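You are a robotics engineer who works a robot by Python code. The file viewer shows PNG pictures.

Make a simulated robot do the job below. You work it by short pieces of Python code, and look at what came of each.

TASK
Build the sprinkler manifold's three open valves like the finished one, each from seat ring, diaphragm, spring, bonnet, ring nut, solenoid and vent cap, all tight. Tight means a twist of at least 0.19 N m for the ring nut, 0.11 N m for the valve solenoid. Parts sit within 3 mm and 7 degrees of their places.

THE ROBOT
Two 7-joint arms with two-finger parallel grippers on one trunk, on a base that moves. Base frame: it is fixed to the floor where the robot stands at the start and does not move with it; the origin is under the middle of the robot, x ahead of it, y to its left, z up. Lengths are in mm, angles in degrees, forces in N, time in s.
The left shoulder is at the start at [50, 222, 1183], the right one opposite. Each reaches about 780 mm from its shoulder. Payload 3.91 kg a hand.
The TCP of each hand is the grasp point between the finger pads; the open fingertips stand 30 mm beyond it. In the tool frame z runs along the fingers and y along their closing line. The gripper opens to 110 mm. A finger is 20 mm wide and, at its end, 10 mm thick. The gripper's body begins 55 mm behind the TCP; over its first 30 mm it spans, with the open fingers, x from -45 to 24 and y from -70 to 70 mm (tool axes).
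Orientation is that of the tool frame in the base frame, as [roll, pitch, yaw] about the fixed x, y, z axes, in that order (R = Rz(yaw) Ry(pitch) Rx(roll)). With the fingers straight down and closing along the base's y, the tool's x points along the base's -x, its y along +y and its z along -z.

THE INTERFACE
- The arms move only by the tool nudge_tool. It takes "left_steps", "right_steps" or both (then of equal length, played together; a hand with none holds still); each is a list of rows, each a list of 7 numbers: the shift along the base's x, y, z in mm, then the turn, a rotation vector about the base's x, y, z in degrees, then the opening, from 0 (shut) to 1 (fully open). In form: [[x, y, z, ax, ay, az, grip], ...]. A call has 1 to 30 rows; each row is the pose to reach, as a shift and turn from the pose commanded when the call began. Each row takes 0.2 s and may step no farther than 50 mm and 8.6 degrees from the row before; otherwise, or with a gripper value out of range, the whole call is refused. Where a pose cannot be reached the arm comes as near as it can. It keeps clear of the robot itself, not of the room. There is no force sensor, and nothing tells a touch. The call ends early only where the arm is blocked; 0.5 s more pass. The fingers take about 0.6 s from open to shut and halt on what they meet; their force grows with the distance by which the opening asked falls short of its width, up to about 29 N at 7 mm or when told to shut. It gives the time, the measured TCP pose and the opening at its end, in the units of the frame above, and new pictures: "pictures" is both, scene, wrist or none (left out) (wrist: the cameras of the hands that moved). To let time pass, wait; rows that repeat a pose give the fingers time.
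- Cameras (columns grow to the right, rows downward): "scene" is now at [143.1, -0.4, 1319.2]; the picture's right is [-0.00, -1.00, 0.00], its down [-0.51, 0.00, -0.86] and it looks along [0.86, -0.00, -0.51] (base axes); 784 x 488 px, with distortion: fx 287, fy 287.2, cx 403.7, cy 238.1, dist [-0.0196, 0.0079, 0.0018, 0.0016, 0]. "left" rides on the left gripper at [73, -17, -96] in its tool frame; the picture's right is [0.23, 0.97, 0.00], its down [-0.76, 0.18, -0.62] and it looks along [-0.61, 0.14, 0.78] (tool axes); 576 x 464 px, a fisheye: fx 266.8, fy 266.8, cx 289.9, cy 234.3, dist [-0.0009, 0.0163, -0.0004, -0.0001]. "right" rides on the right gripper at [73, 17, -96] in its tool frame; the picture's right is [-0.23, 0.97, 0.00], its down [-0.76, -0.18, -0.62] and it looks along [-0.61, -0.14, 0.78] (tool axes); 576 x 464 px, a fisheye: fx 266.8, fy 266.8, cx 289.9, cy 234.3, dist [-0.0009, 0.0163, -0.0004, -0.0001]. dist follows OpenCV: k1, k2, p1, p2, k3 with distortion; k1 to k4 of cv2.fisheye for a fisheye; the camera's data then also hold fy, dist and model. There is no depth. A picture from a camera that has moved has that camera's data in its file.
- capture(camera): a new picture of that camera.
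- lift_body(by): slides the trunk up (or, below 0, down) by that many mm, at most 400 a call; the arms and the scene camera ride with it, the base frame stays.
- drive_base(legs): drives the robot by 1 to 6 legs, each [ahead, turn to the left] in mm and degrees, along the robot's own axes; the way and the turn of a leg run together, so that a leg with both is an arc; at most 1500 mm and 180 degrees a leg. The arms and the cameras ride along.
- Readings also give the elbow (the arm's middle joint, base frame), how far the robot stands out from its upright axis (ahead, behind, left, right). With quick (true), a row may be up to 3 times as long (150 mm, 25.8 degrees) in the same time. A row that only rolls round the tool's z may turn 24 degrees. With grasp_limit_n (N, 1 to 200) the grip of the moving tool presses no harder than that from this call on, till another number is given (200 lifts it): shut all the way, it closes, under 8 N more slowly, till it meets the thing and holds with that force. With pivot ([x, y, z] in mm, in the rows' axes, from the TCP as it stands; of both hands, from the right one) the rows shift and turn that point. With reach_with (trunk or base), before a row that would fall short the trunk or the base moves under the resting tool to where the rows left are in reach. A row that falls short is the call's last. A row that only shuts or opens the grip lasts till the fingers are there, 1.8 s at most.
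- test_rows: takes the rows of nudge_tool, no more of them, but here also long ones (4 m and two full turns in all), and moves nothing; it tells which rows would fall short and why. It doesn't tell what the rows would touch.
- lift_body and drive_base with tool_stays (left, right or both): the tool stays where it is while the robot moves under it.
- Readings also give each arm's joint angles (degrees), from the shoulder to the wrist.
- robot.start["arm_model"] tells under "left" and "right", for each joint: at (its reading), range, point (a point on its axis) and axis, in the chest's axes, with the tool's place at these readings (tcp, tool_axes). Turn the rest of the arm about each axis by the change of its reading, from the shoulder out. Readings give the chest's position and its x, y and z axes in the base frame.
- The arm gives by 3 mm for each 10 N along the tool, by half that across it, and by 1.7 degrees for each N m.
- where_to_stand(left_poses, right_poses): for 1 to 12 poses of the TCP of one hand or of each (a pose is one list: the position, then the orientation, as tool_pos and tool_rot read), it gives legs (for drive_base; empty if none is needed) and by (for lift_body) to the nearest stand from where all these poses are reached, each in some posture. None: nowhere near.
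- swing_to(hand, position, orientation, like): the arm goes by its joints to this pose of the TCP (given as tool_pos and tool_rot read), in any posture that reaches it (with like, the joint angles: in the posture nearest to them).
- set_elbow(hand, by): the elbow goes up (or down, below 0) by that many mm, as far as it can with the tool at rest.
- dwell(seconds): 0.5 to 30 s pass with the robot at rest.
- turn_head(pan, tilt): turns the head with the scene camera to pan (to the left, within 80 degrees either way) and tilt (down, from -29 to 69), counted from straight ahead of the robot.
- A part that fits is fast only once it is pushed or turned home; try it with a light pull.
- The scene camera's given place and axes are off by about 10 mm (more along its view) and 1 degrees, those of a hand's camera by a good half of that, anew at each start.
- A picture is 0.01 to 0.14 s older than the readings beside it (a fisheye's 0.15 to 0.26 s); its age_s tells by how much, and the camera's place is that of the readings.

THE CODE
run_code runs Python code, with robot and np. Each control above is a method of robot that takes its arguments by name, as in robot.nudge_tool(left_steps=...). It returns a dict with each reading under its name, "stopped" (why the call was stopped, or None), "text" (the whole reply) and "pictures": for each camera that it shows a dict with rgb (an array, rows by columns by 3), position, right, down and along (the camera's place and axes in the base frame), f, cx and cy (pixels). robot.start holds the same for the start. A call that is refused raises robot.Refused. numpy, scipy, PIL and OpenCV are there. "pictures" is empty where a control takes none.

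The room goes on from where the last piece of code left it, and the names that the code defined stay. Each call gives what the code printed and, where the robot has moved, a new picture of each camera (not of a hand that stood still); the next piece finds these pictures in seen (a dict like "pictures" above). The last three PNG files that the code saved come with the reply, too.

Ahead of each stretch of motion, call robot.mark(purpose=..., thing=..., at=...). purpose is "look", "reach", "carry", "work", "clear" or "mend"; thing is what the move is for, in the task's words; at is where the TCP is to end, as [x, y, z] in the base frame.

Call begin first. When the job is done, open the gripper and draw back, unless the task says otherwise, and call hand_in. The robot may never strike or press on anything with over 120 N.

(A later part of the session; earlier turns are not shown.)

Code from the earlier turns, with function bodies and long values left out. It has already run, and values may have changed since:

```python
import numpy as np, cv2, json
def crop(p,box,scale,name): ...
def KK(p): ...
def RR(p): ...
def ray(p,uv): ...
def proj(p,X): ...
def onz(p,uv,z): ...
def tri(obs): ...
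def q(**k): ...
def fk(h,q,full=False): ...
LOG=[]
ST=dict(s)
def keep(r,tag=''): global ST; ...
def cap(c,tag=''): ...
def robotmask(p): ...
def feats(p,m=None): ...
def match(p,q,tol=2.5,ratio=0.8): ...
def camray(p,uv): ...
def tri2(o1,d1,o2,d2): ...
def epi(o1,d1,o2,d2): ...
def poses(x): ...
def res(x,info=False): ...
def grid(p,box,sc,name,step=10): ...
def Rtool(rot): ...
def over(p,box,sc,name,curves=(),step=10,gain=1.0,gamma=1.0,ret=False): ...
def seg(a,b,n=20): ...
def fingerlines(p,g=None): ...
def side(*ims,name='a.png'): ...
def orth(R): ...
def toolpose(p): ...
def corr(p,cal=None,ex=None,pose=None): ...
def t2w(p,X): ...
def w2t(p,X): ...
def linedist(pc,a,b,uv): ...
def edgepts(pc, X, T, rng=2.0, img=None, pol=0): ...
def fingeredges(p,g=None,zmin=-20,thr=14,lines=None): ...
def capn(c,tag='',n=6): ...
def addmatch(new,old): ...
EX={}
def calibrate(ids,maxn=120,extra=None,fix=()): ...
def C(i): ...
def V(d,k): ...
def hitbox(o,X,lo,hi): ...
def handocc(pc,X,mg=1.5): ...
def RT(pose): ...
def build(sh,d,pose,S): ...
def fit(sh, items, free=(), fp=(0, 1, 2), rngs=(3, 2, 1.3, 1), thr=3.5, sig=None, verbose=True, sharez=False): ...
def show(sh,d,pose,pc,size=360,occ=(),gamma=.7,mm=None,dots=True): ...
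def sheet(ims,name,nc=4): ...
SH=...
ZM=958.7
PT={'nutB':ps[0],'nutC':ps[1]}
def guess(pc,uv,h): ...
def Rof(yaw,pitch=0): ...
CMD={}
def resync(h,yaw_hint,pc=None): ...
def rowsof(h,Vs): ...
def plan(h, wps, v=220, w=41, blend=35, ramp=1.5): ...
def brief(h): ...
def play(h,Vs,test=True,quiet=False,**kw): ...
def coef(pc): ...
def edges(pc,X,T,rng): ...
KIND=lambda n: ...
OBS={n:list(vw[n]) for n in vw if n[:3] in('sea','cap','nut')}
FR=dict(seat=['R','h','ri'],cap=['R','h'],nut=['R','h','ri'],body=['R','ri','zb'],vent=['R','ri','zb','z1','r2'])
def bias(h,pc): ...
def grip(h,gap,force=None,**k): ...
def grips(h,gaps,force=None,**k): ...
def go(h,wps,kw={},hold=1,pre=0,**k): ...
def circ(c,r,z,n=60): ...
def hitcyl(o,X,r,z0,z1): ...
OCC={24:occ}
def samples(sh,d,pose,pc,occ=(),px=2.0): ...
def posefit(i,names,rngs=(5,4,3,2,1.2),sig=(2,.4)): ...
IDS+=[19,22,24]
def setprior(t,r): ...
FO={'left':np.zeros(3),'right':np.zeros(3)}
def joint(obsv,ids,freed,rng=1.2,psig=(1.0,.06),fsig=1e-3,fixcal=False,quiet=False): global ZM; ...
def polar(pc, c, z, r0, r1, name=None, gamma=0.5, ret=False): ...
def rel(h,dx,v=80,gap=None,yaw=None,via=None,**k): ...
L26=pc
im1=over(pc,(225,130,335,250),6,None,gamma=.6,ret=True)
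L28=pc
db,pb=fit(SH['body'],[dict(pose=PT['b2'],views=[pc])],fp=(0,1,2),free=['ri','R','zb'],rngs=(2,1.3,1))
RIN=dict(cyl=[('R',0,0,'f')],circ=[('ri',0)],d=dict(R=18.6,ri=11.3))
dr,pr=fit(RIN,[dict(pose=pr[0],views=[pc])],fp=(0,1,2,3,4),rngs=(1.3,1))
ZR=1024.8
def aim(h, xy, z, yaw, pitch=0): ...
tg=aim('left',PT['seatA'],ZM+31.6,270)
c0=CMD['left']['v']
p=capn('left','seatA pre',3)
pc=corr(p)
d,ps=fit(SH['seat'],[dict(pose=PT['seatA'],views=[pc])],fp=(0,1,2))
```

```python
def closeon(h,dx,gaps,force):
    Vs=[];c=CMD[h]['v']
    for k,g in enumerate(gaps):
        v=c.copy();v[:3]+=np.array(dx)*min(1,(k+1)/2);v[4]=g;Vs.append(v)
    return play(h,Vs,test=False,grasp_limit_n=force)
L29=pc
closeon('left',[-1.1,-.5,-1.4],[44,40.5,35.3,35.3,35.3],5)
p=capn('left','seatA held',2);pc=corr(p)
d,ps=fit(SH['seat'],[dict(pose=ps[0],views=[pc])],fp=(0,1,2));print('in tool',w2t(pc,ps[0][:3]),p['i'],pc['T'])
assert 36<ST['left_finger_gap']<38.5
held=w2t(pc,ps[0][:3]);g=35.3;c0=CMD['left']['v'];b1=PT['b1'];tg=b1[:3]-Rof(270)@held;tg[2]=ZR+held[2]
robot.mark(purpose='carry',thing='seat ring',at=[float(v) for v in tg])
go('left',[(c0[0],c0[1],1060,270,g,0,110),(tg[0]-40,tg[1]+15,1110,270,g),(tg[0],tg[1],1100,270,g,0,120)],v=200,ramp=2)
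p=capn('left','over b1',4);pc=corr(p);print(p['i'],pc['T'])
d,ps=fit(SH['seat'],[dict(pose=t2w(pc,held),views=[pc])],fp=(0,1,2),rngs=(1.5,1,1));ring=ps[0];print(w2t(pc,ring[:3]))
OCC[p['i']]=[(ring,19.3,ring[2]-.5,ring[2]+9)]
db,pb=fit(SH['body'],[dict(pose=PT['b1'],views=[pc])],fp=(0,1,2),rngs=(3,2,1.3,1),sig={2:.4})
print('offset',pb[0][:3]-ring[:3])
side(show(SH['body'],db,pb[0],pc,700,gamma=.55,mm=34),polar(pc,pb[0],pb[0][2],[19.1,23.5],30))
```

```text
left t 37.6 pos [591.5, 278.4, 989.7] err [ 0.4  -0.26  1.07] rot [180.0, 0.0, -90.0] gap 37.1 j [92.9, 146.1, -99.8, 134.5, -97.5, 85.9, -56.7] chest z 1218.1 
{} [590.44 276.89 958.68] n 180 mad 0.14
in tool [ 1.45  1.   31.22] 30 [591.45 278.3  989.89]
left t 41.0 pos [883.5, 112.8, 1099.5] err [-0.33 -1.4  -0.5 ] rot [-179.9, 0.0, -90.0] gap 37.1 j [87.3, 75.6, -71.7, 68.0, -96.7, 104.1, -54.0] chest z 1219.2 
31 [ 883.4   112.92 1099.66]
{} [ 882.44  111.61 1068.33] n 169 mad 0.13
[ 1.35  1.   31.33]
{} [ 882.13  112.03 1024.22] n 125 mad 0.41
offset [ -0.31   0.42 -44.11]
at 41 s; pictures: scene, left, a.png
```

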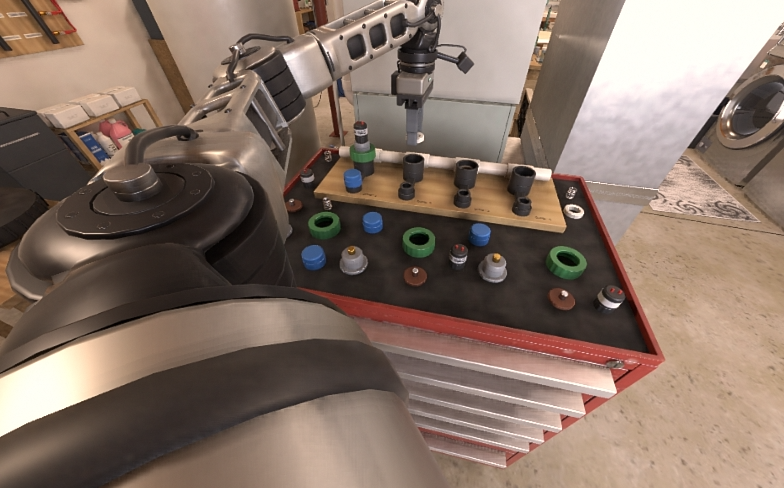

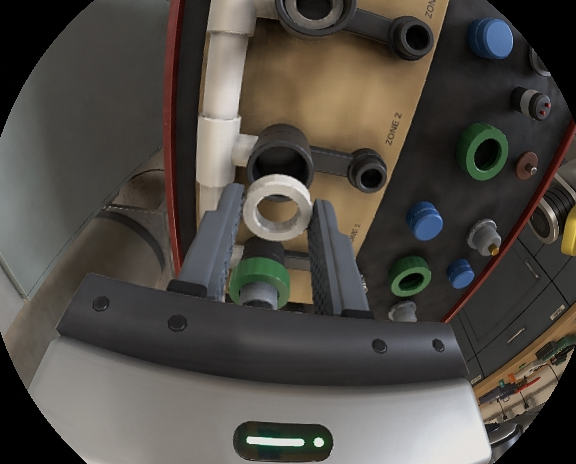

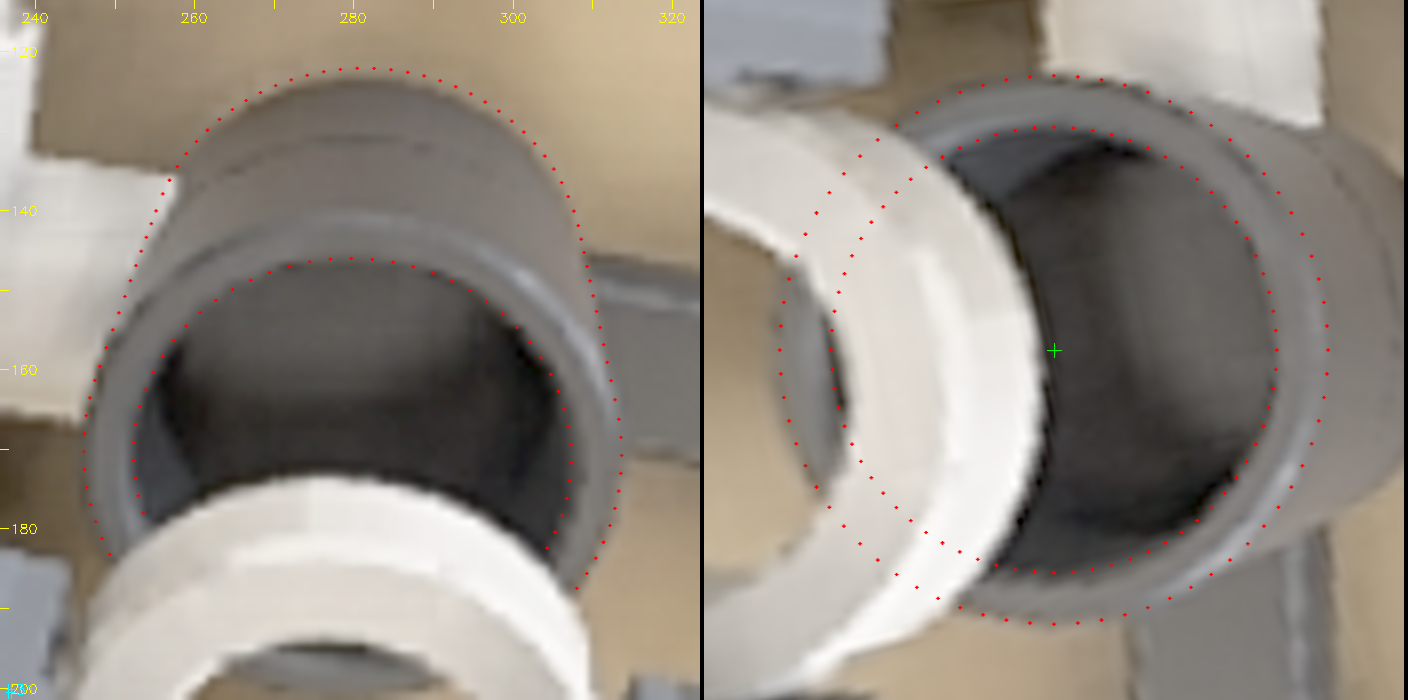

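```python
L31=pc
db,pb=fit(SH['body'],[dict(pose=PT['b1'],views=[L31]),dict(pose=PT['b2'],views=[C(24)]),dict(pose=[887.7,-4.9,1023.5],views=[L26]),dict(pose=[885.8,-5,1024],views=[L28])],fp=(0,1,2),free=['ri','zb'],rngs=(2,1.5,1.3,1),sig={2:.5})
SH['body']['d']=db
off=pb[0][:3]-ring[:3];print(off)
dx=np.r_[off[:2],ZR+3-ring[2]]
rel('left',dx,via=dx*[1,1,.5],v=70,ramp=2)
p=capn('left','b1 low',4);pc=corr(p);print(p['i'],pc['T'])
d,ps=fit(SH['seat'],[dict(pose=t2w(pc,held),views=[pc])],fp=(0,1,2),rngs=(1.5,1,1));ring=ps[0];print(w2t(pc,ring[:3]))
OCC[p['i']]=[(ring,19.3,ring[2]-.5,ring[2]+9)]
db,pb=fit(SH['body'],[dict(pose=PT['b1'],views=[pc])],fp=(0,1,2),rngs=(2,1.3,1),sig={2:.4})
print('offset',pb[0][:3]-ring[:3])
side(show(SH['body'],db,pb[0],pc,700,gamma=.55,mm=34),polar(pc,pb[0],pb[0][2],[19.1,23.5],30))
```

```text
{'ri': 19.27, 'zb': -45.04} [ 882.12  111.95 1024.46] [ 886.77   -6.5  1025.08] [ 887.37   -5.36 1022.96] [ 885.32   -5.92 1024.91] n 630 mad 0.23
[ -0.32   0.34 -43.86]
left t 42.5 pos [884.5, 113.3, 1059.2] err [ 0.99 -1.24 -0.27] rot [180.0, 0.0, -90.0] gap 37.1 j [81.8, 76.8, -73.2, 69.5, -94.9, 97.6, -53.4] chest z 1219.2 
32 [ 884.35  113.19 1059.61]
{} [ 883.31  111.83 1028.3 ] n 178 mad 0.25
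[ 1.39  1.05 31.31]
{} [ 882.72  111.61 1023.69] n 116 mad 0.16
offset [-0.6  -0.22 -4.61]
at 43 s; pictures: scene, left, a.png
```

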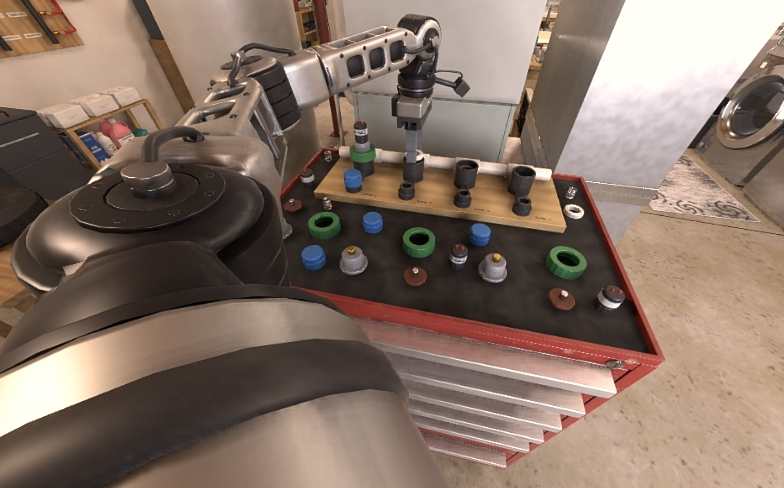

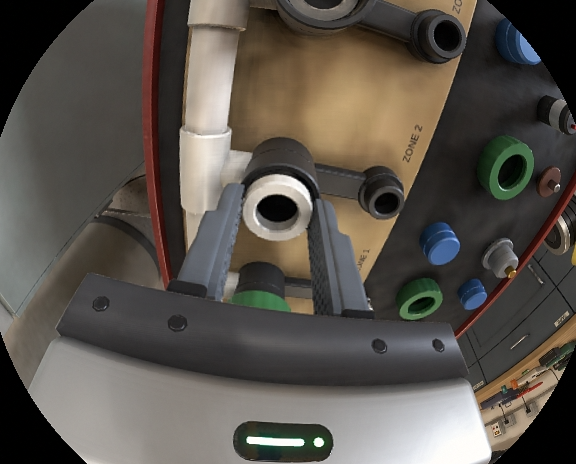

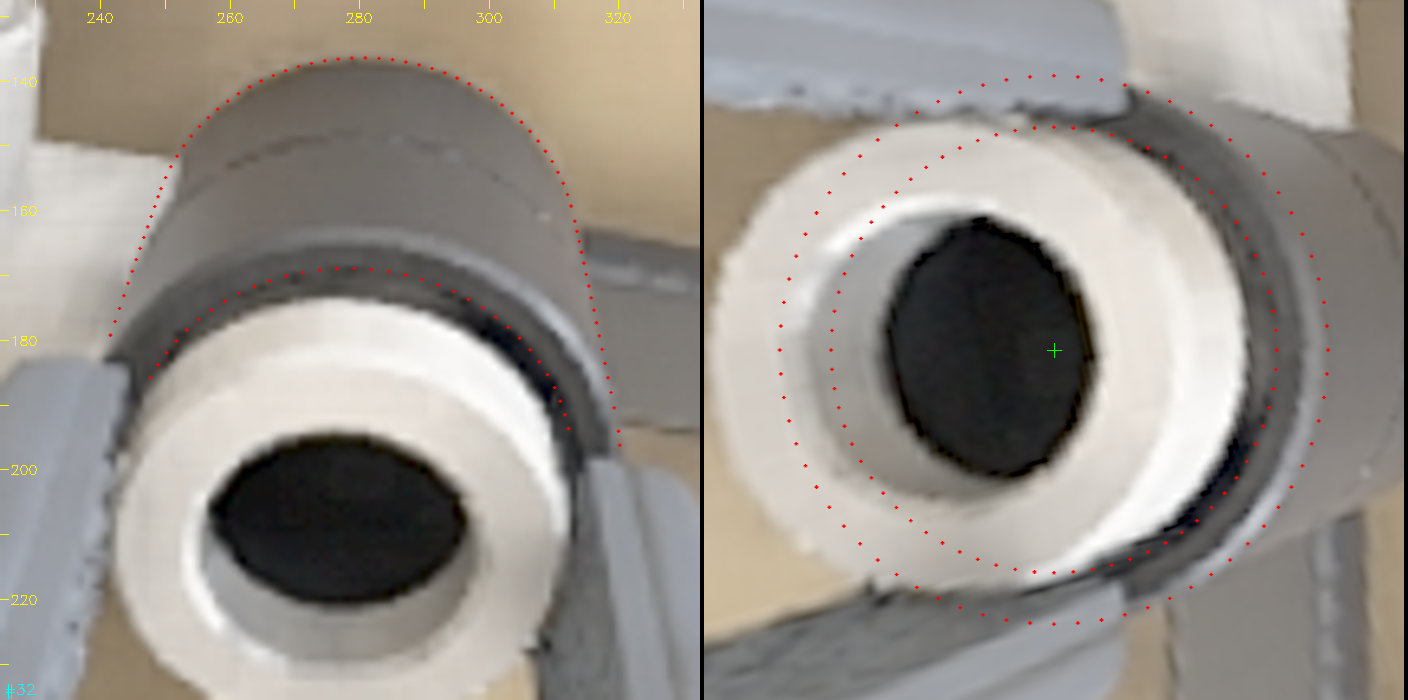

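```python
L32=pc
rel('left',np.array([-.6,-.3,-3.2]),v=25,ramp=1)
p=capn('left','b1 in',1);pc=corr(p);print(p['i'],pc['T'])
im1=over(pc,(225,130,335,250),6,None,gamma=.6,ret=True)
robot.mark(purpose='clear',thing='seat ring',at=[float(v) for v in CMD['left']['v'][:3]])
grips('left',[44,44,44],200)
p=capn('left','b1 released',4);pc=corr(p);print(p['i'])
db,pb=fit(SH['body'],[dict(pose=PT['b1'],views=[pc])],fp=(0,1,2),rngs=(2,1.3,1));print(w2t(pc,pb[0][:3]))
dr,pr=fit(RIN,[dict(pose=[*pb[0][:2],ZR-14],views=[pc])],fp=(0,1,2),rngs=(2,1.3,1))
side(im1,over(pc,(225,130,335,250),6,None,gamma=.6,ret=True))
```

```text
left t 43.2 pos [881.6, 114.5, 1057.3] err [-1.31  0.26  1.03] rot [-179.9, 0.0, -90.0] gap 37.1 j [81.3, 77.2, -73.3, 70.0, -94.7, 97.1, -53.2] chest z 1219.2 
33 [ 881.85  114.42 1057.01]
left t 44.2 pos [881.6, 114.0, 1057.2] err [-1.31 -0.24  0.93] rot [180.0, 0.0, -90.0] gap 44.0 j [81.3, 77.1, -73.3, 70.0, -94.7, 97.1, -53.2] chest z 1219.2 
34
{} [ 881.45  112.   1025.96] n 218 mad 0.30
[ 2.04  0.51 31.22]
{} [ 880.92  112.73 1012.04] n 106 mad 0.20
at 44 s; pictures: scene, left, a.png
```

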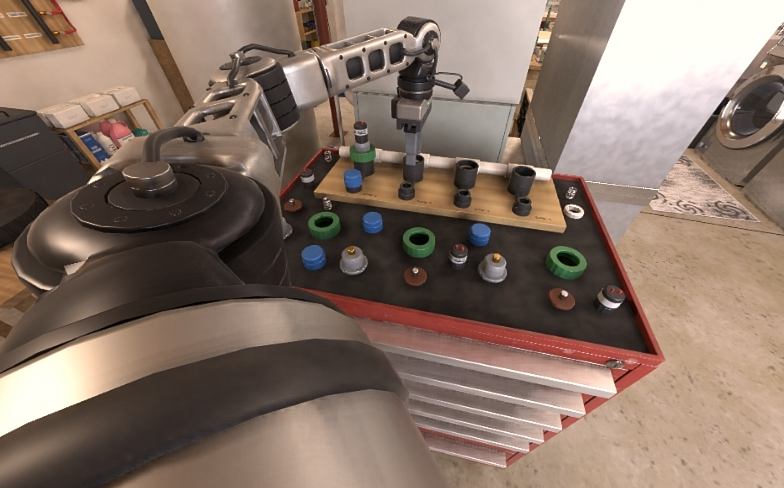

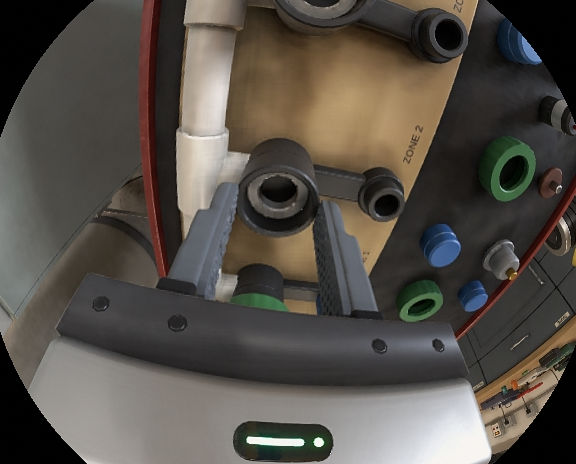

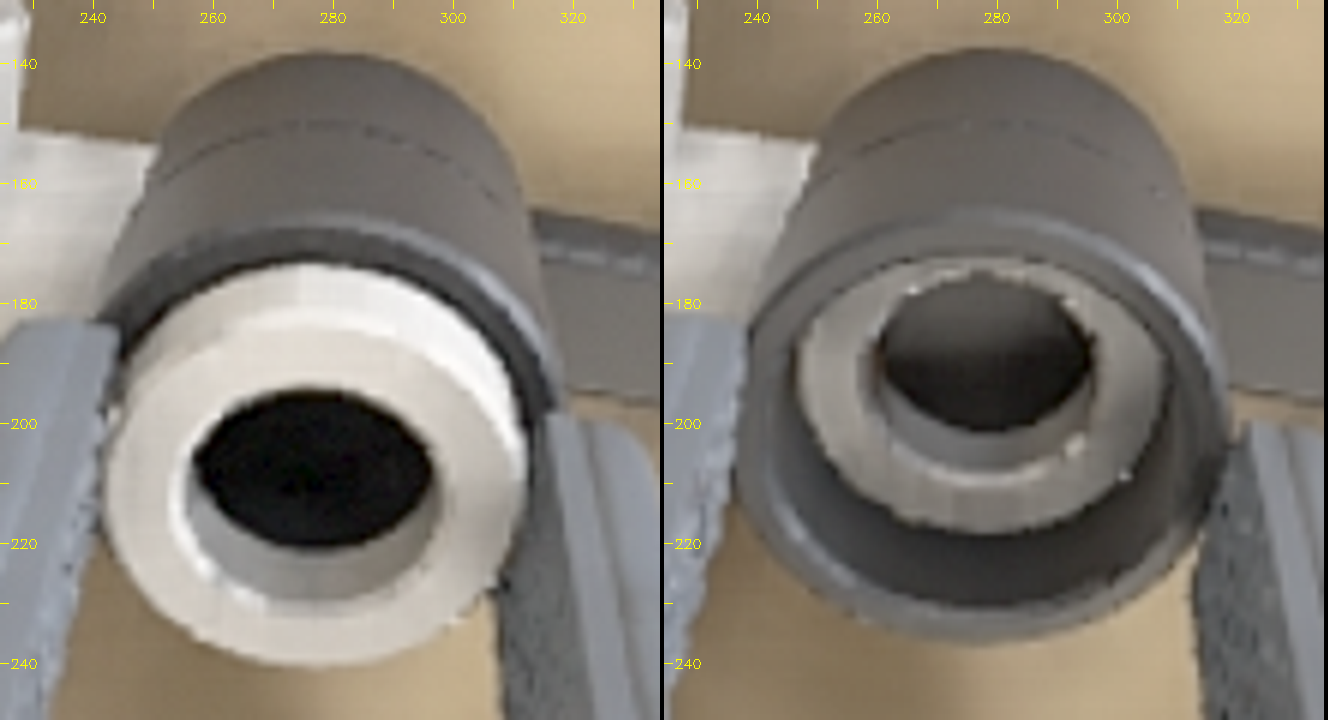

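```python
vis={26:['v1','v2','capA','capB','capC','nutA','nutB','seatA','b2'],29:['capA','nutA'],31:['v1','v2','capA','capB','capC','nutA','nutB','b1'],32:['v1','v2','capA','capB','nutA','nutB','b1'],34:['v1','v2','capA','capB','nutA','nutB','b1']}
for i,ns in vis.items():
    EX[i]=posefit(i,ns,rngs=(3,2,1.2),sig=(1,.08));IDS.append(i)
    for n in ns: OBS[n].append(i)
OBS['seatA'].append(29)
for rg in(1.5,1.2,1.1): joint(OBS,IDS,FR,rg,fsig=3,psig=(.8,.06),quiet=rg>1.15)
for i in IDS[-9:]: print(i,LOG[i]['cam'],EX[i])
print({n:PT[n][:3] for n in('b1','b2','b3','v1','v2','v3')})
for n in PT:
    if len(n)>2: PT[n][2]=ZM
def look(pc,X,mm,size=400,gamma=.6,curves=()):
    X=np.array(X[:3],float);u=proj(pc,X);w=int(max(np.linalg.norm(proj(pc,X+mm*pc[k])-u) for k in('right','down')))+1
    im=cv2.resize(over(pc,(int(u[0])-w,int(u[1])-w,int(u[0])+w,int(u[1])+w),size/(2*w),None,curves,gamma=gamma,ret=True),(size,size));cv2.putText(im,'#%d'%pc['i'],(4,size-6),0,.5,(0,255,255),1);return im
sA=np.array([746,269,ZM+12]);sB=np.array([931,353,ZM+12]);sC=np.array([918,-238,ZM+12])
sheet([look(C(22),PT['diaC'][:3]+[0,0,8],28),look(C(29),PT['diaA'][:3]+[0,0,8],28),look(C(17),PT['diaB'][:3]+[0,0,8],28),look(C(11),PT['diaB'][:3]+[0,0,8],28),look(C(29),sA,24),look(C(17),sA,24),look(C(11),sA,24),look(C(16),sA,24),look(C(16),sB,28),look(C(14),sB,28),look(C(16),sC,28),look(C(14),sC,28)],'a.png')
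```

```text
26 [-0.51 -0.62  0.87 -0.03 -0.01  0.02] {'v1': 0.22, 'v2': 0.31, 'capA': 0.35, 'capB': 0.19, 'capC': 0.27, 'nutA': 0.16, 'nutB': 0.22, 'seatA': 0.18, 'b2': 0.77}
29 [ 0.78  0.43  1.17  0.01 -0.03  0.03] {'capA': 0.41, 'nutA': 0.39}
31 [ 0.67  0.41  0.59 -0.12 -0.01  0.09] {'v1': 0.6, 'v2': 0.42, 'capA': 0.17, 'capB': 0.29, 'capC': 0.3, 'nutA': 0.18, 'nutB': 0.25, 'b1': 0.4}
32 [ 0.94 -0.38  0.03  0.1   0.11  0.03] {'v1': 0.25, 'v2': 0.37, 'capA': 0.24, 'capB': 0.41, 'nutA': 0.21, 'nutB': 0.37, 'b1': 0.3}
34 [ 1.45 -0.27 -0.53 -0.02 -0.06  0.11] {'v1': 0.52, 'v2': 0.39, 'capA': 0.29, 'capB': 0.3, 'nutA': 0.18, 'nutB': 0.34, 'b1': 0.37}
scene [ 1.75 -4.87  3.95  0.21 -0.15 -0.86] [0.46 0.77 0.77 0.03 0.04 0.03]
left [ 8.09 -3.95 -1.21  0.46  0.02  0.6 ] [0.39 0.68 0.83 0.03 0.03 0.03]
right [-11.16  -1.74  -0.12   0.03   0.35   0.23] [0.62 0.78 0.93 0.04 0.04 0.04]
finger offs {'left': array([ 1.67,  0.57, -0.39]), 'right': array([ 1.45,  0.39, -0.62])} [0.35 0.38 1.01]
seat {'R': 18.74, 'h': 8.46, 'ri': 11.32}
cap {'R': 18.3, 'h': 23.72}
nut {'R': 28.8, 'h': 20.11, 'ri': 17.79}
body {'R': 23.62, 'ri': 19.32, 'zb': -47.12}
vent {'R': 17.56, 'ri': 8.87, 'zb': -25.18, 'z1': -11.11, 'r2': 13.93}
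{'zbody': (1023.47, 1.03), 'zmat': (958.46, 1.02), 'zvent': (1001.16, 1.02)}
17 left [-0.71  0.8   0.49  0.05  0.03 -0.03]
19 left [ 0.12 -0.45 -0.04 -0.08 -0.   -0.  ]
22 left [ 0.61  0.03  0.51 -0.    0.   -0.05]
24 left [-0.71  0.45 -0.55 -0.03 -0.02  0.03]
26 left [-0.95 -0.51  0.82 -0.02 -0.03 -0.02]
29 left [ 0.37  0.61  0.98  0.01 -0.   -0.01]
31 left [ 0.19 -0.    0.09 -0.04  0.03 -0.  ]
32 left [ 0.14 -0.06  0.12  0.05  0.04  0.03]
34 left [ 1.01 -0.48 -1.08  0.01  0.02  0.03]
{'b1': array([ 882.47,  112.44, 1023.47]), 'b2': array([ 886.81,   -5.42, 1023.47]), 'b3': array([ 891.1 , -122.74, 1023.47]), 'v1': array([ 807.89,  110.  , 1001.16]), 'v2': array([ 812.08,   -7.89, 1001.16]), 'v3': array([ 816.66, -125.68, 1001.16])}
at 44 s; pictures: a.png
```

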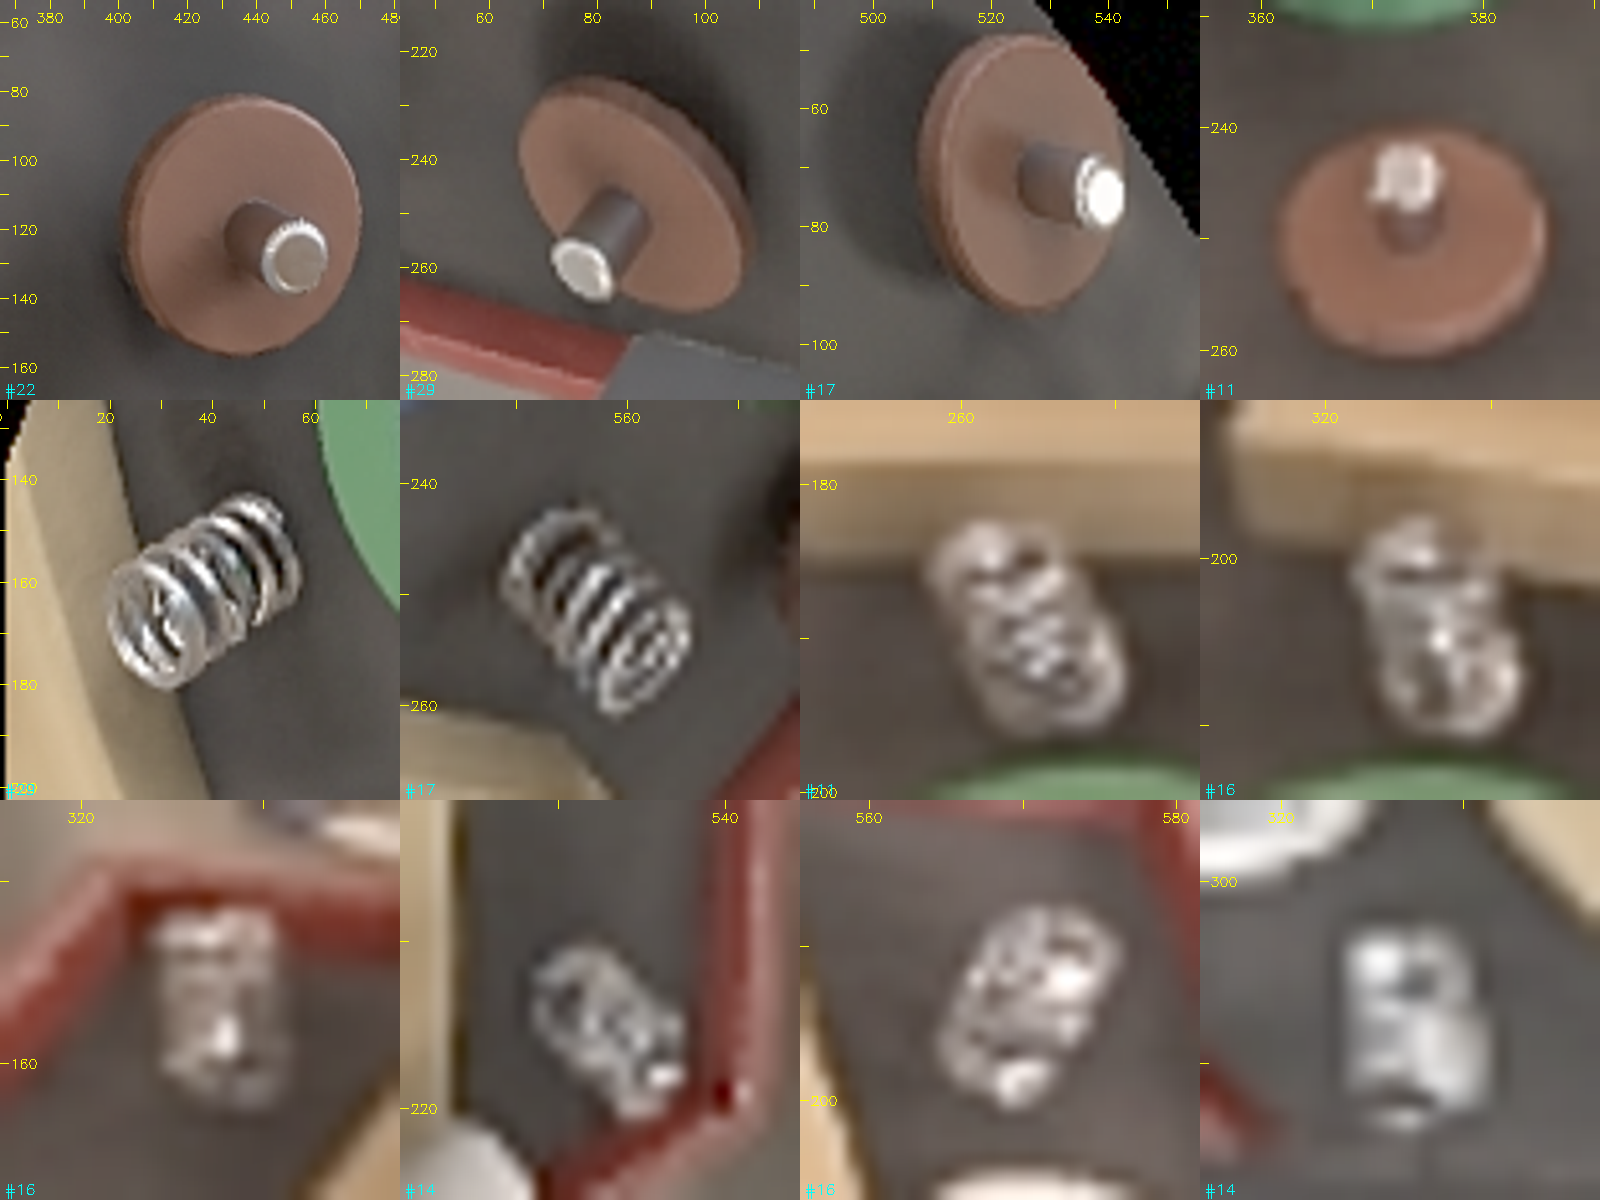

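```python
SH['dia']=dict(cyl=[('R',0,'h','fbs'),('rs','h','H','fsb')],d=dict(R=18.6,h=3.5,rs=4.6,H=21))
d,ps=fit(SH['dia'],[dict(pose=PT['diaC']+[-1,1,0,0,0],views=[C(i) for i in(22,9,11,14,16)]),dict(pose=PT['diaA']+[-1,1,0,0,0],views=[C(i) for i in(29,8,11,14)]),dict(pose=PT['diaB']+[-2,1,0,0,0],views=[C(i) for i in(17,8,9,11,14,24,26,31)])],fp=(0,1),free=['R','h','rs','H'],rngs=(3,2,1.3,1))
SH['dia']['d']=d;PT.update(zip(['diaC','diaA','diaB'],ps))
ims=[show(SH['dia'],d,PT[n],C(i),400) for n,i in(('diaC',22),('diaA',29),('diaB',17),('diaB',11))]
SH['spr']=dict(cyl=[('R',0,'h','fbs')],d=dict(R=9,h=26))
XA,_=tri([(C(29),(29,168)),(C(17),(561.5,255.5)),(C(11),(262.3,185.3))]);XB,_=tri([(C(16),(327,153.3)),(C(14),(534.7,217.3))]);XC,_=tri([(C(16),(572,190.3)),(C(14),(328,310.3)),(C(11),(511,138))]);print(XA,XB,XC)
d,ps=fit(SH['spr'],[dict(pose=[*XA[:2],ZM],views=[C(i) for i in(29,17,11,16,8)]),dict(pose=[*XB[:2],ZM],views=[C(i) for i in(14,16)]),dict(pose=[*XC[:2],ZM],views=[C(i) for i in(11,14,15,16)])],fp=(0,1),free=['R','h'],rngs=(2,1.3,1))
SH['spr']['d']=d;PT.update(zip(['sprA','sprB','sprC'],ps))
ims+=[show(SH['spr'],d,PT[n],C(i),400,mm=22) for n,i in(('sprA',29),('sprA',17),('sprB',16),('sprC',16))]
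sheet(ims,'a.png')
```

```text
{'R': 17.92, 'h': 6.36, 'rs': 4.04, 'H': 19.96} [ 621.17 -181.12  958.46] [729.73 339.66 958.46] [608.42  46.56 958.46] n 561 mad 0.35
[745.84 267.21 978.84] [929.92 349.51 982.96] [ 903.11 -233.01  990.38]
{'R': 7.97, 'h': 27.67} [746.4  267.23 958.46] [927.52 348.19 958.46] [ 901.03 -231.89  958.46] n 169 mad 0.20
at 44 s; pictures: a.png
```

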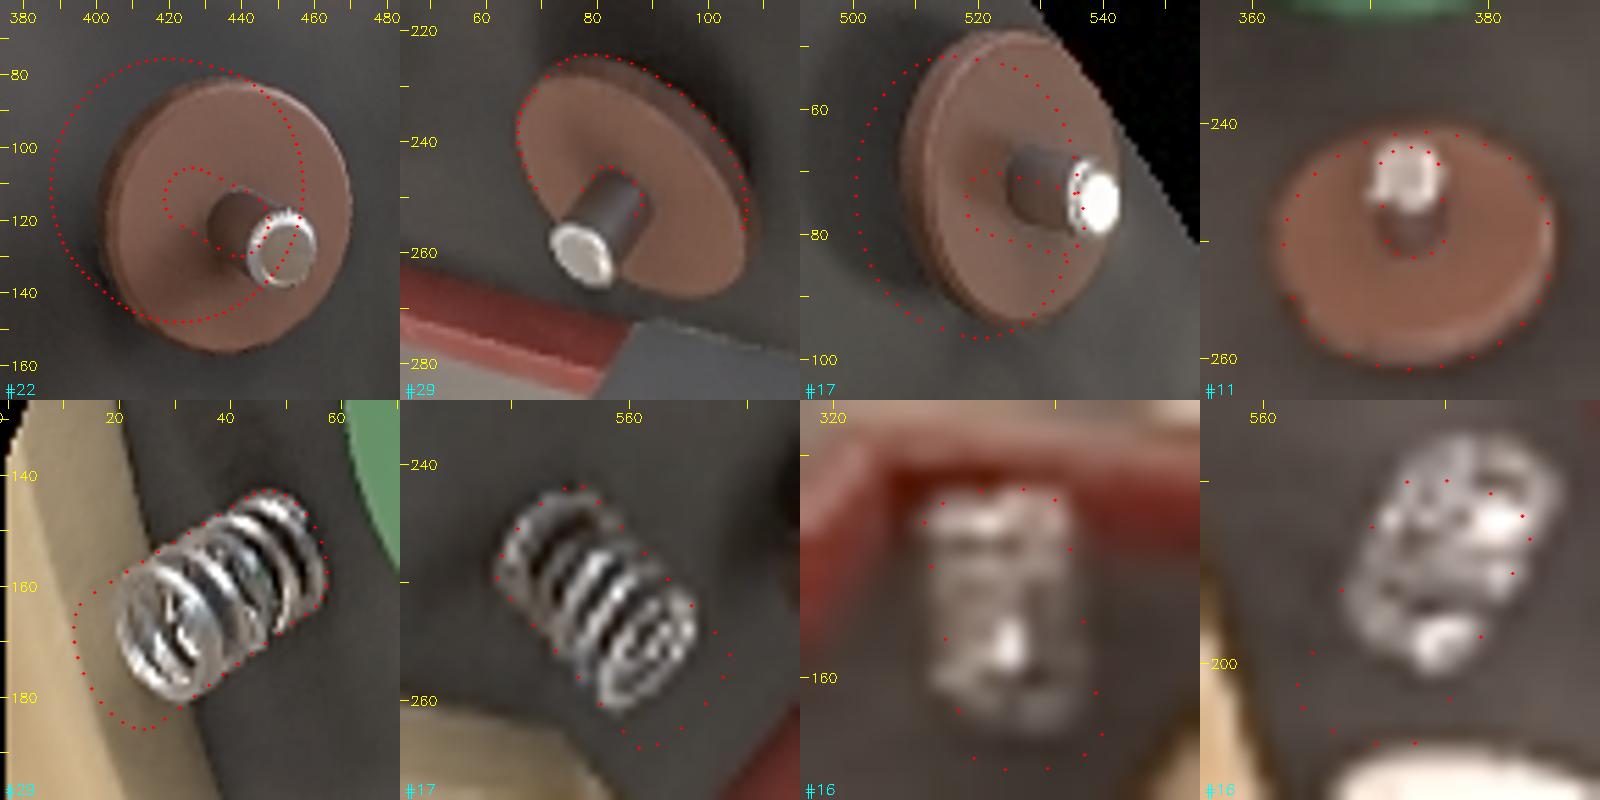

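```python
print(tri([(C(22),(451,128)),(C(9),(276,190.8)),(C(14),(284.3,217.8))]))
print(tri([(C(17),(538.5,74.5)),(C(9),(422.9,156.5)),(C(11),(373.2,244.3)),(C(8),(215.3,193.5))]))
print(tri([(C(29),(77,260.5)),(C(11),(222.3,192.5)),(C(8),(348.7,267))]))
SH['dia']=dict(cyl=[('R','zb','h','tbs'),('rs','h','H','fsb')],d=dict(R=18,zb=5,h=8.5,rs=4.3,H=25))
its=[dict(pose=[617.5,-180.5,ZM],views=[C(i) for i in(22,9,11,14,16)]),dict(pose=[726.5,338,ZM],views=[C(i) for i in(29,8,11,14)]),dict(pose=[605,46.5,ZM],views=[C(i) for i in(17,8,9,11,14,24,26,31)])]
d,ps=fit(SH['dia'],its,fp=(0,1),free=['R','zb','h','rs','H'],rngs=(3,3,2,1.3,1))
SH['dia']['d']=d;PT.update(zip(['diaC','diaA','diaB'],ps))
ims=[show(SH['dia'],d,PT[n],C(i),400) for n,i in(('diaC',22),('diaA',29),('diaB',17),('diaB',11))]
SH['spr']['d'].update(R=8.5,h=21.5)
gB=onz(C(16),(327.4,157),ZM+11);gC=onz(C(16),(570.3,194),ZM+11);print(gB,gC,onz(C(14),(532.5,215.3),ZM+11),onz(C(14),(327.3,308),ZM+11))
d,ps=fit(SH['spr'],[dict(pose=[746.4,267.2,ZM],views=[C(i) for i in(29,17,11,16,8)]),dict(pose=[*gB[:2],ZM],views=[C(i) for i in(14,16)]),dict(pose=[*gC[:2],ZM],views=[C(i) for i in(11,14,15,16)])],fp=(0,1),free=['R','h'],rngs=(1.3,1))
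SH['spr']['d']=d;PT.update(zip(['sprA','sprB','sprC'],ps))
ims+=[show(SH['spr'],d,PT[n],C(i),400,mm=22) for n,i in(('sprA',29),('sprA',17),('sprB',16),('sprC',16))]
sheet(ims,'a.png')
```

```text
(array([ 617.84, -178.72,  982.8 ]), [array([-0.2,  0.9]), array([-0.2,  0.8]), array([-0.2, -0.7])])
(array([604.41,  45.97, 982.19]), [array([ 0. , -0.4]), array([-0. ,  0.2]), array([0.1, 0.2]), array([0.1, 0.2])])
(array([720.35, 331.16, 983.72]), [array([ 0.6, -0.5]), array([-0.2, -0.3]), array([-0.1,  0. ])])
{'R': 18.62, 'zb': 11.6, 'h': 11.64, 'rs': 4.37, 'H': 24.44} [ 617.17 -178.6   958.46] [722.6  333.66 958.46] [604.15  46.08 958.46] n 1152 mad 0.24
[936.05 354.84 969.46] [ 920.17 -240.47  969.46] [935.19 351.88 969.46] [ 920.63 -240.65  969.46]
{'R': 7.99, 'h': 21.42} [746.43 267.23 958.46] [937.01 354.24 958.46] [ 922.05 -240.66  958.46] n 191 mad 0.15
at 44 s; pictures: a.png
```

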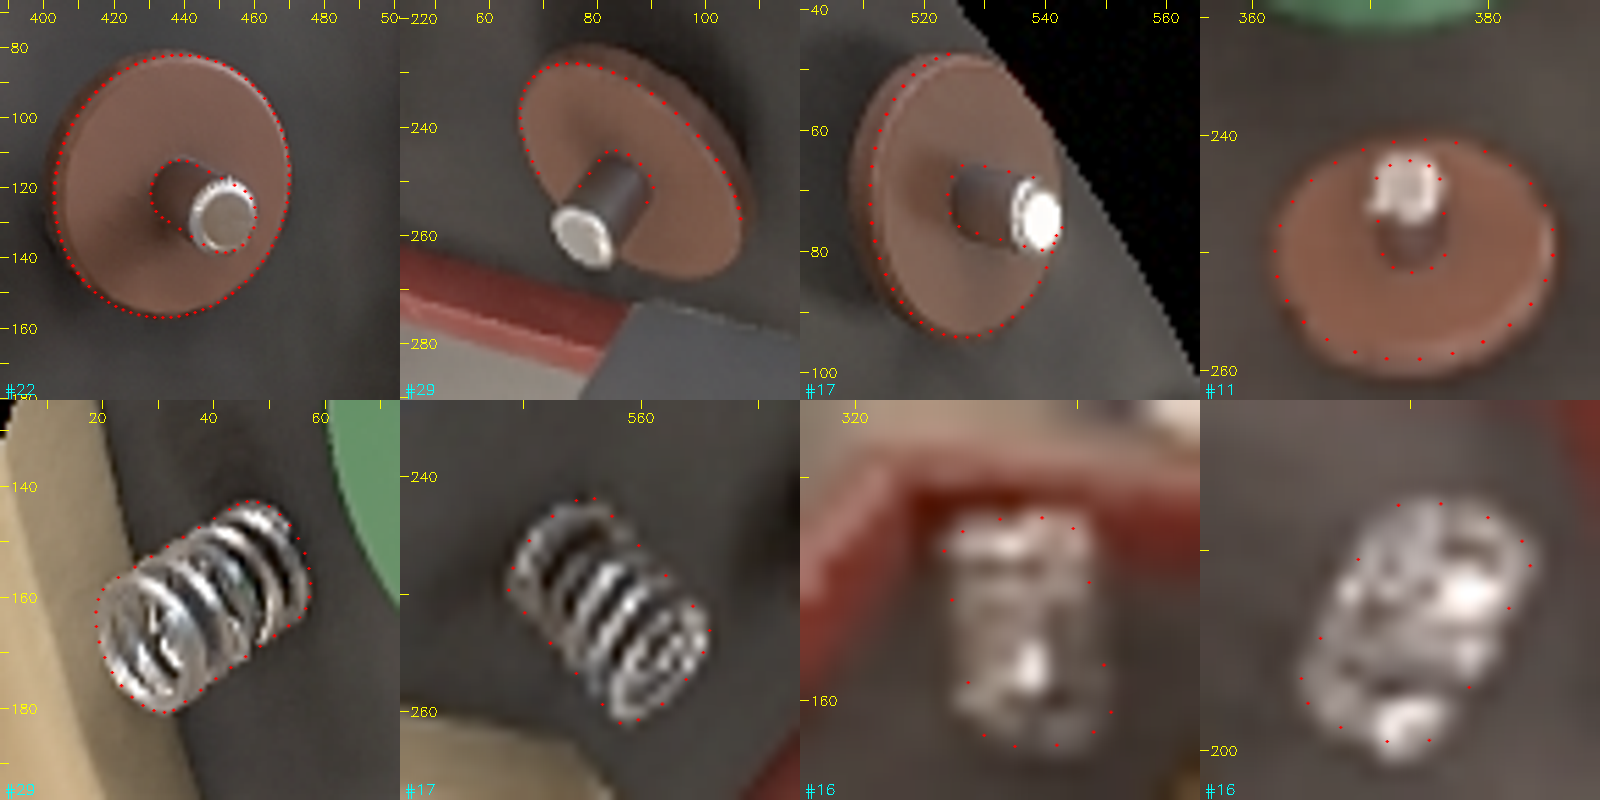

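```python
SH['dia']['d'].update(zb=8.3,h=11.6);SH['dia']['cyl'][0]=('R','zb','h','tbs')
b0=2*PT['b1']-PT['b2'];v0=2*PT['v1']-PT['v2'];print(b0,v0)
V0=[C(i) for i in(11,14,16,17,19)]
oc=[(b0,16,1030,1100)]
dn,pn=fit(SH['nut']|dict(circ=[]),[dict(pose=[*b0[:2],1014],views=V0+[C(31)],occ=oc)],fp=(0,1,2),rngs=(3,2,1.3,1));NUT0=pn[0]
dc,pcap=fit(SH['cap'],[dict(pose=[*v0[:2],991],views=V0+[C(8)])],fp=(0,1,2),rngs=(3,2,1.3,1));CAP0=pcap[0]
sheet([look(v,[*b0[:2],1045],62,500,curves=[np.vstack([circ(b0,r,z,24) for r,z in((14,1090),(14,1055),(28.8,NUT0[2]),(28.8,NUT0[2]+20))])]) for v in V0]+[show(SH['cap'],dc,CAP0,C(17),500)],'a.png',3)
sheet([look(C(i),PT[n][:3]+[0,0,18],32,400,gamma=.5) for n,i in(('solB',19),('solB',17),('solB',24),('solB',11),('bonC',19),('bonC',22),('bonB',29),('solA',29))],'b.png')
```

```text
[ 878.13  230.29 1023.47    0.      0.  ] [ 803.71  227.89 1001.16    0.      0.  ]
{} [ 878.68  230.58 1015.44] n 299 mad 0.22
{} [803.61 227.56 990.55] n 288 mad 0.19
at 44 s; pictures: a.png, b.png
```

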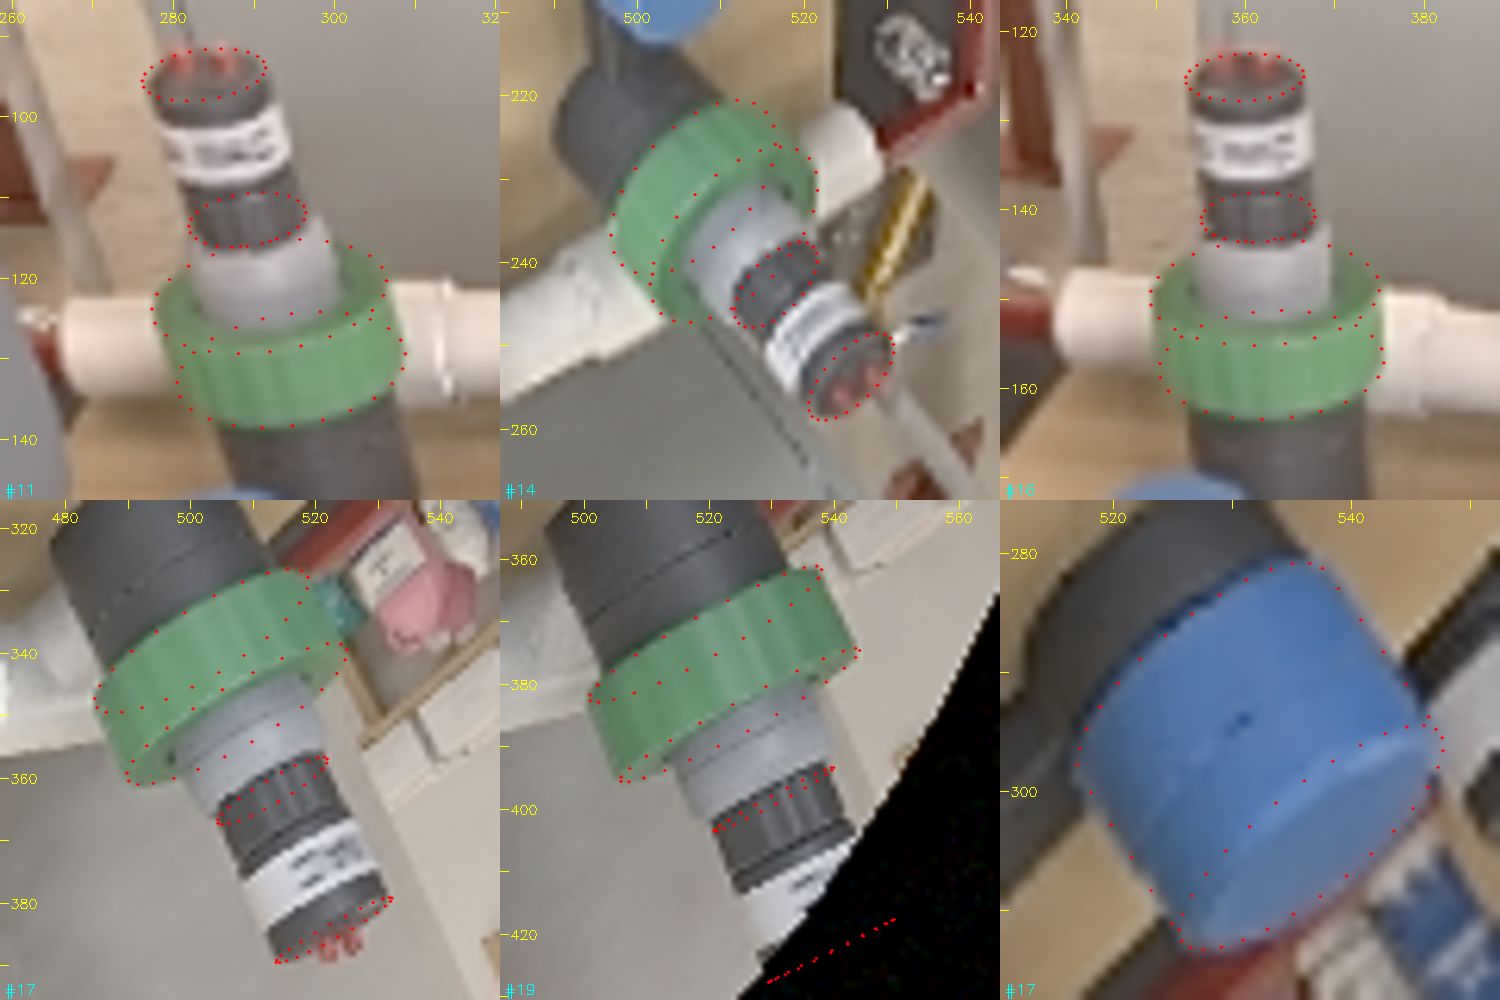

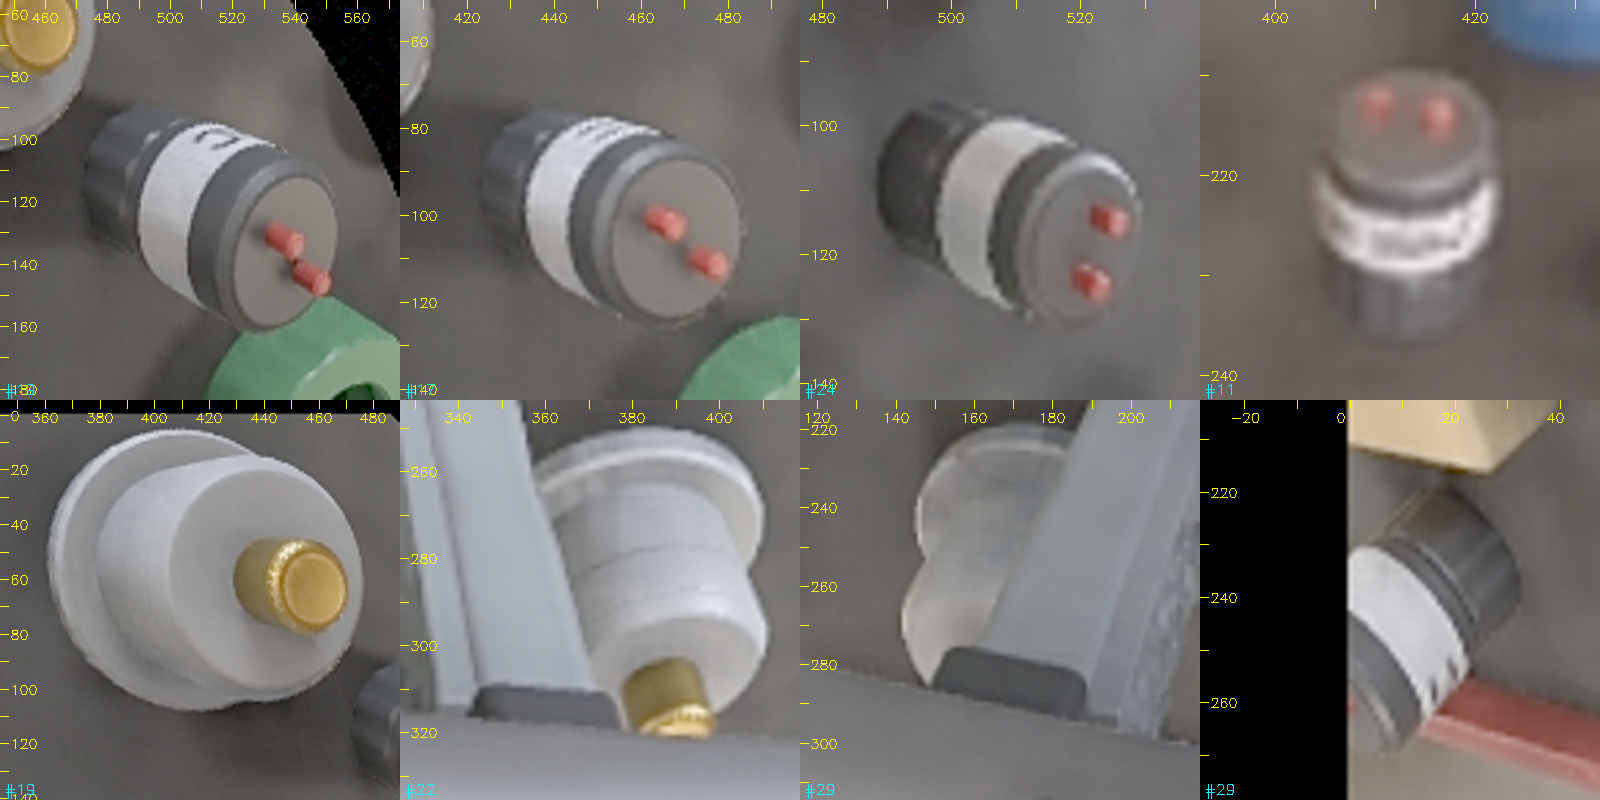

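```python
def mk(purpose,thing,at): robot.mark(purpose=purpose,thing=thing,at=[round(float(v),1) for v in at[:3]])
def locate(h,kind,guess,tag,n=3,fp=(0,1,2),sig=None,occ=(),rngs=(3,2,1.3,1),sh=None,pc=None):
    if pc is None: pc=corr(capn(h,tag,n))
    sh=sh or SH[kind]
    d,ps=fit(sh,[dict(pose=guess,views=[pc],occ=occ)],fp=fp,rngs=rngs,sig=sig or {2:.6},verbose=False)
    S,X,T=samples(sh,d,ps[0],pc,occ);uv,nn,st=edges(pc,X,T,1.0);k=st>3.5
    print('#%d'%pc['i'],tag,'at',ps[0][:max(3,max(fp)+1)],'in pads',w2t(pc,ps[0][:3])-FO[h]*[1,1,0],'n %d/%d mad %.2f'%(k.sum(),len(k),np.median(abs(((proj(pc,X)-uv)*nn).sum(1))[k])))
    return pc,ps[0]
def padcentre(h,pc,z): return t2w(pc,[FO[h][0],FO[h][1],z])
tg=aim('left',PT['diaA'],ZM+44.5,270);c0=CMD['left']['v']
mk('reach','diaphragm',tg)
go('left',[(c0[0],c0[1],1105,270,44,0,120),(tg[0]+20,tg[1]-25,1090,270,26),(tg[0],tg[1],1040,270,22),(*tg,270,22,0,70)],v=220,ramp=2)
pc,po=locate('left','dia',PT['diaA'],'diaA pre')
side(show(SH['dia'],SH['dia']['d'],po,pc,600),look(pc,PT['sprA'][:3]+[0,0,10],20,600))
```

```text
left t 47.4 pos [723.7, 334.5, 1002.9] err [ 0.53 -0.82 -0.06] rot [179.9, 0.0, -90.0] gap 22.2 j [87.9, 125.5, -93.2, 101.2, -89.8, 85.0, -69.8] chest z 1213.0 
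#35 diaA pre at [721.92 333.11 957.91] in pads [-0.1   0.64 45.18] n 99/121 mad 0.25
at 47 s; pictures: scene, left, a.png
```

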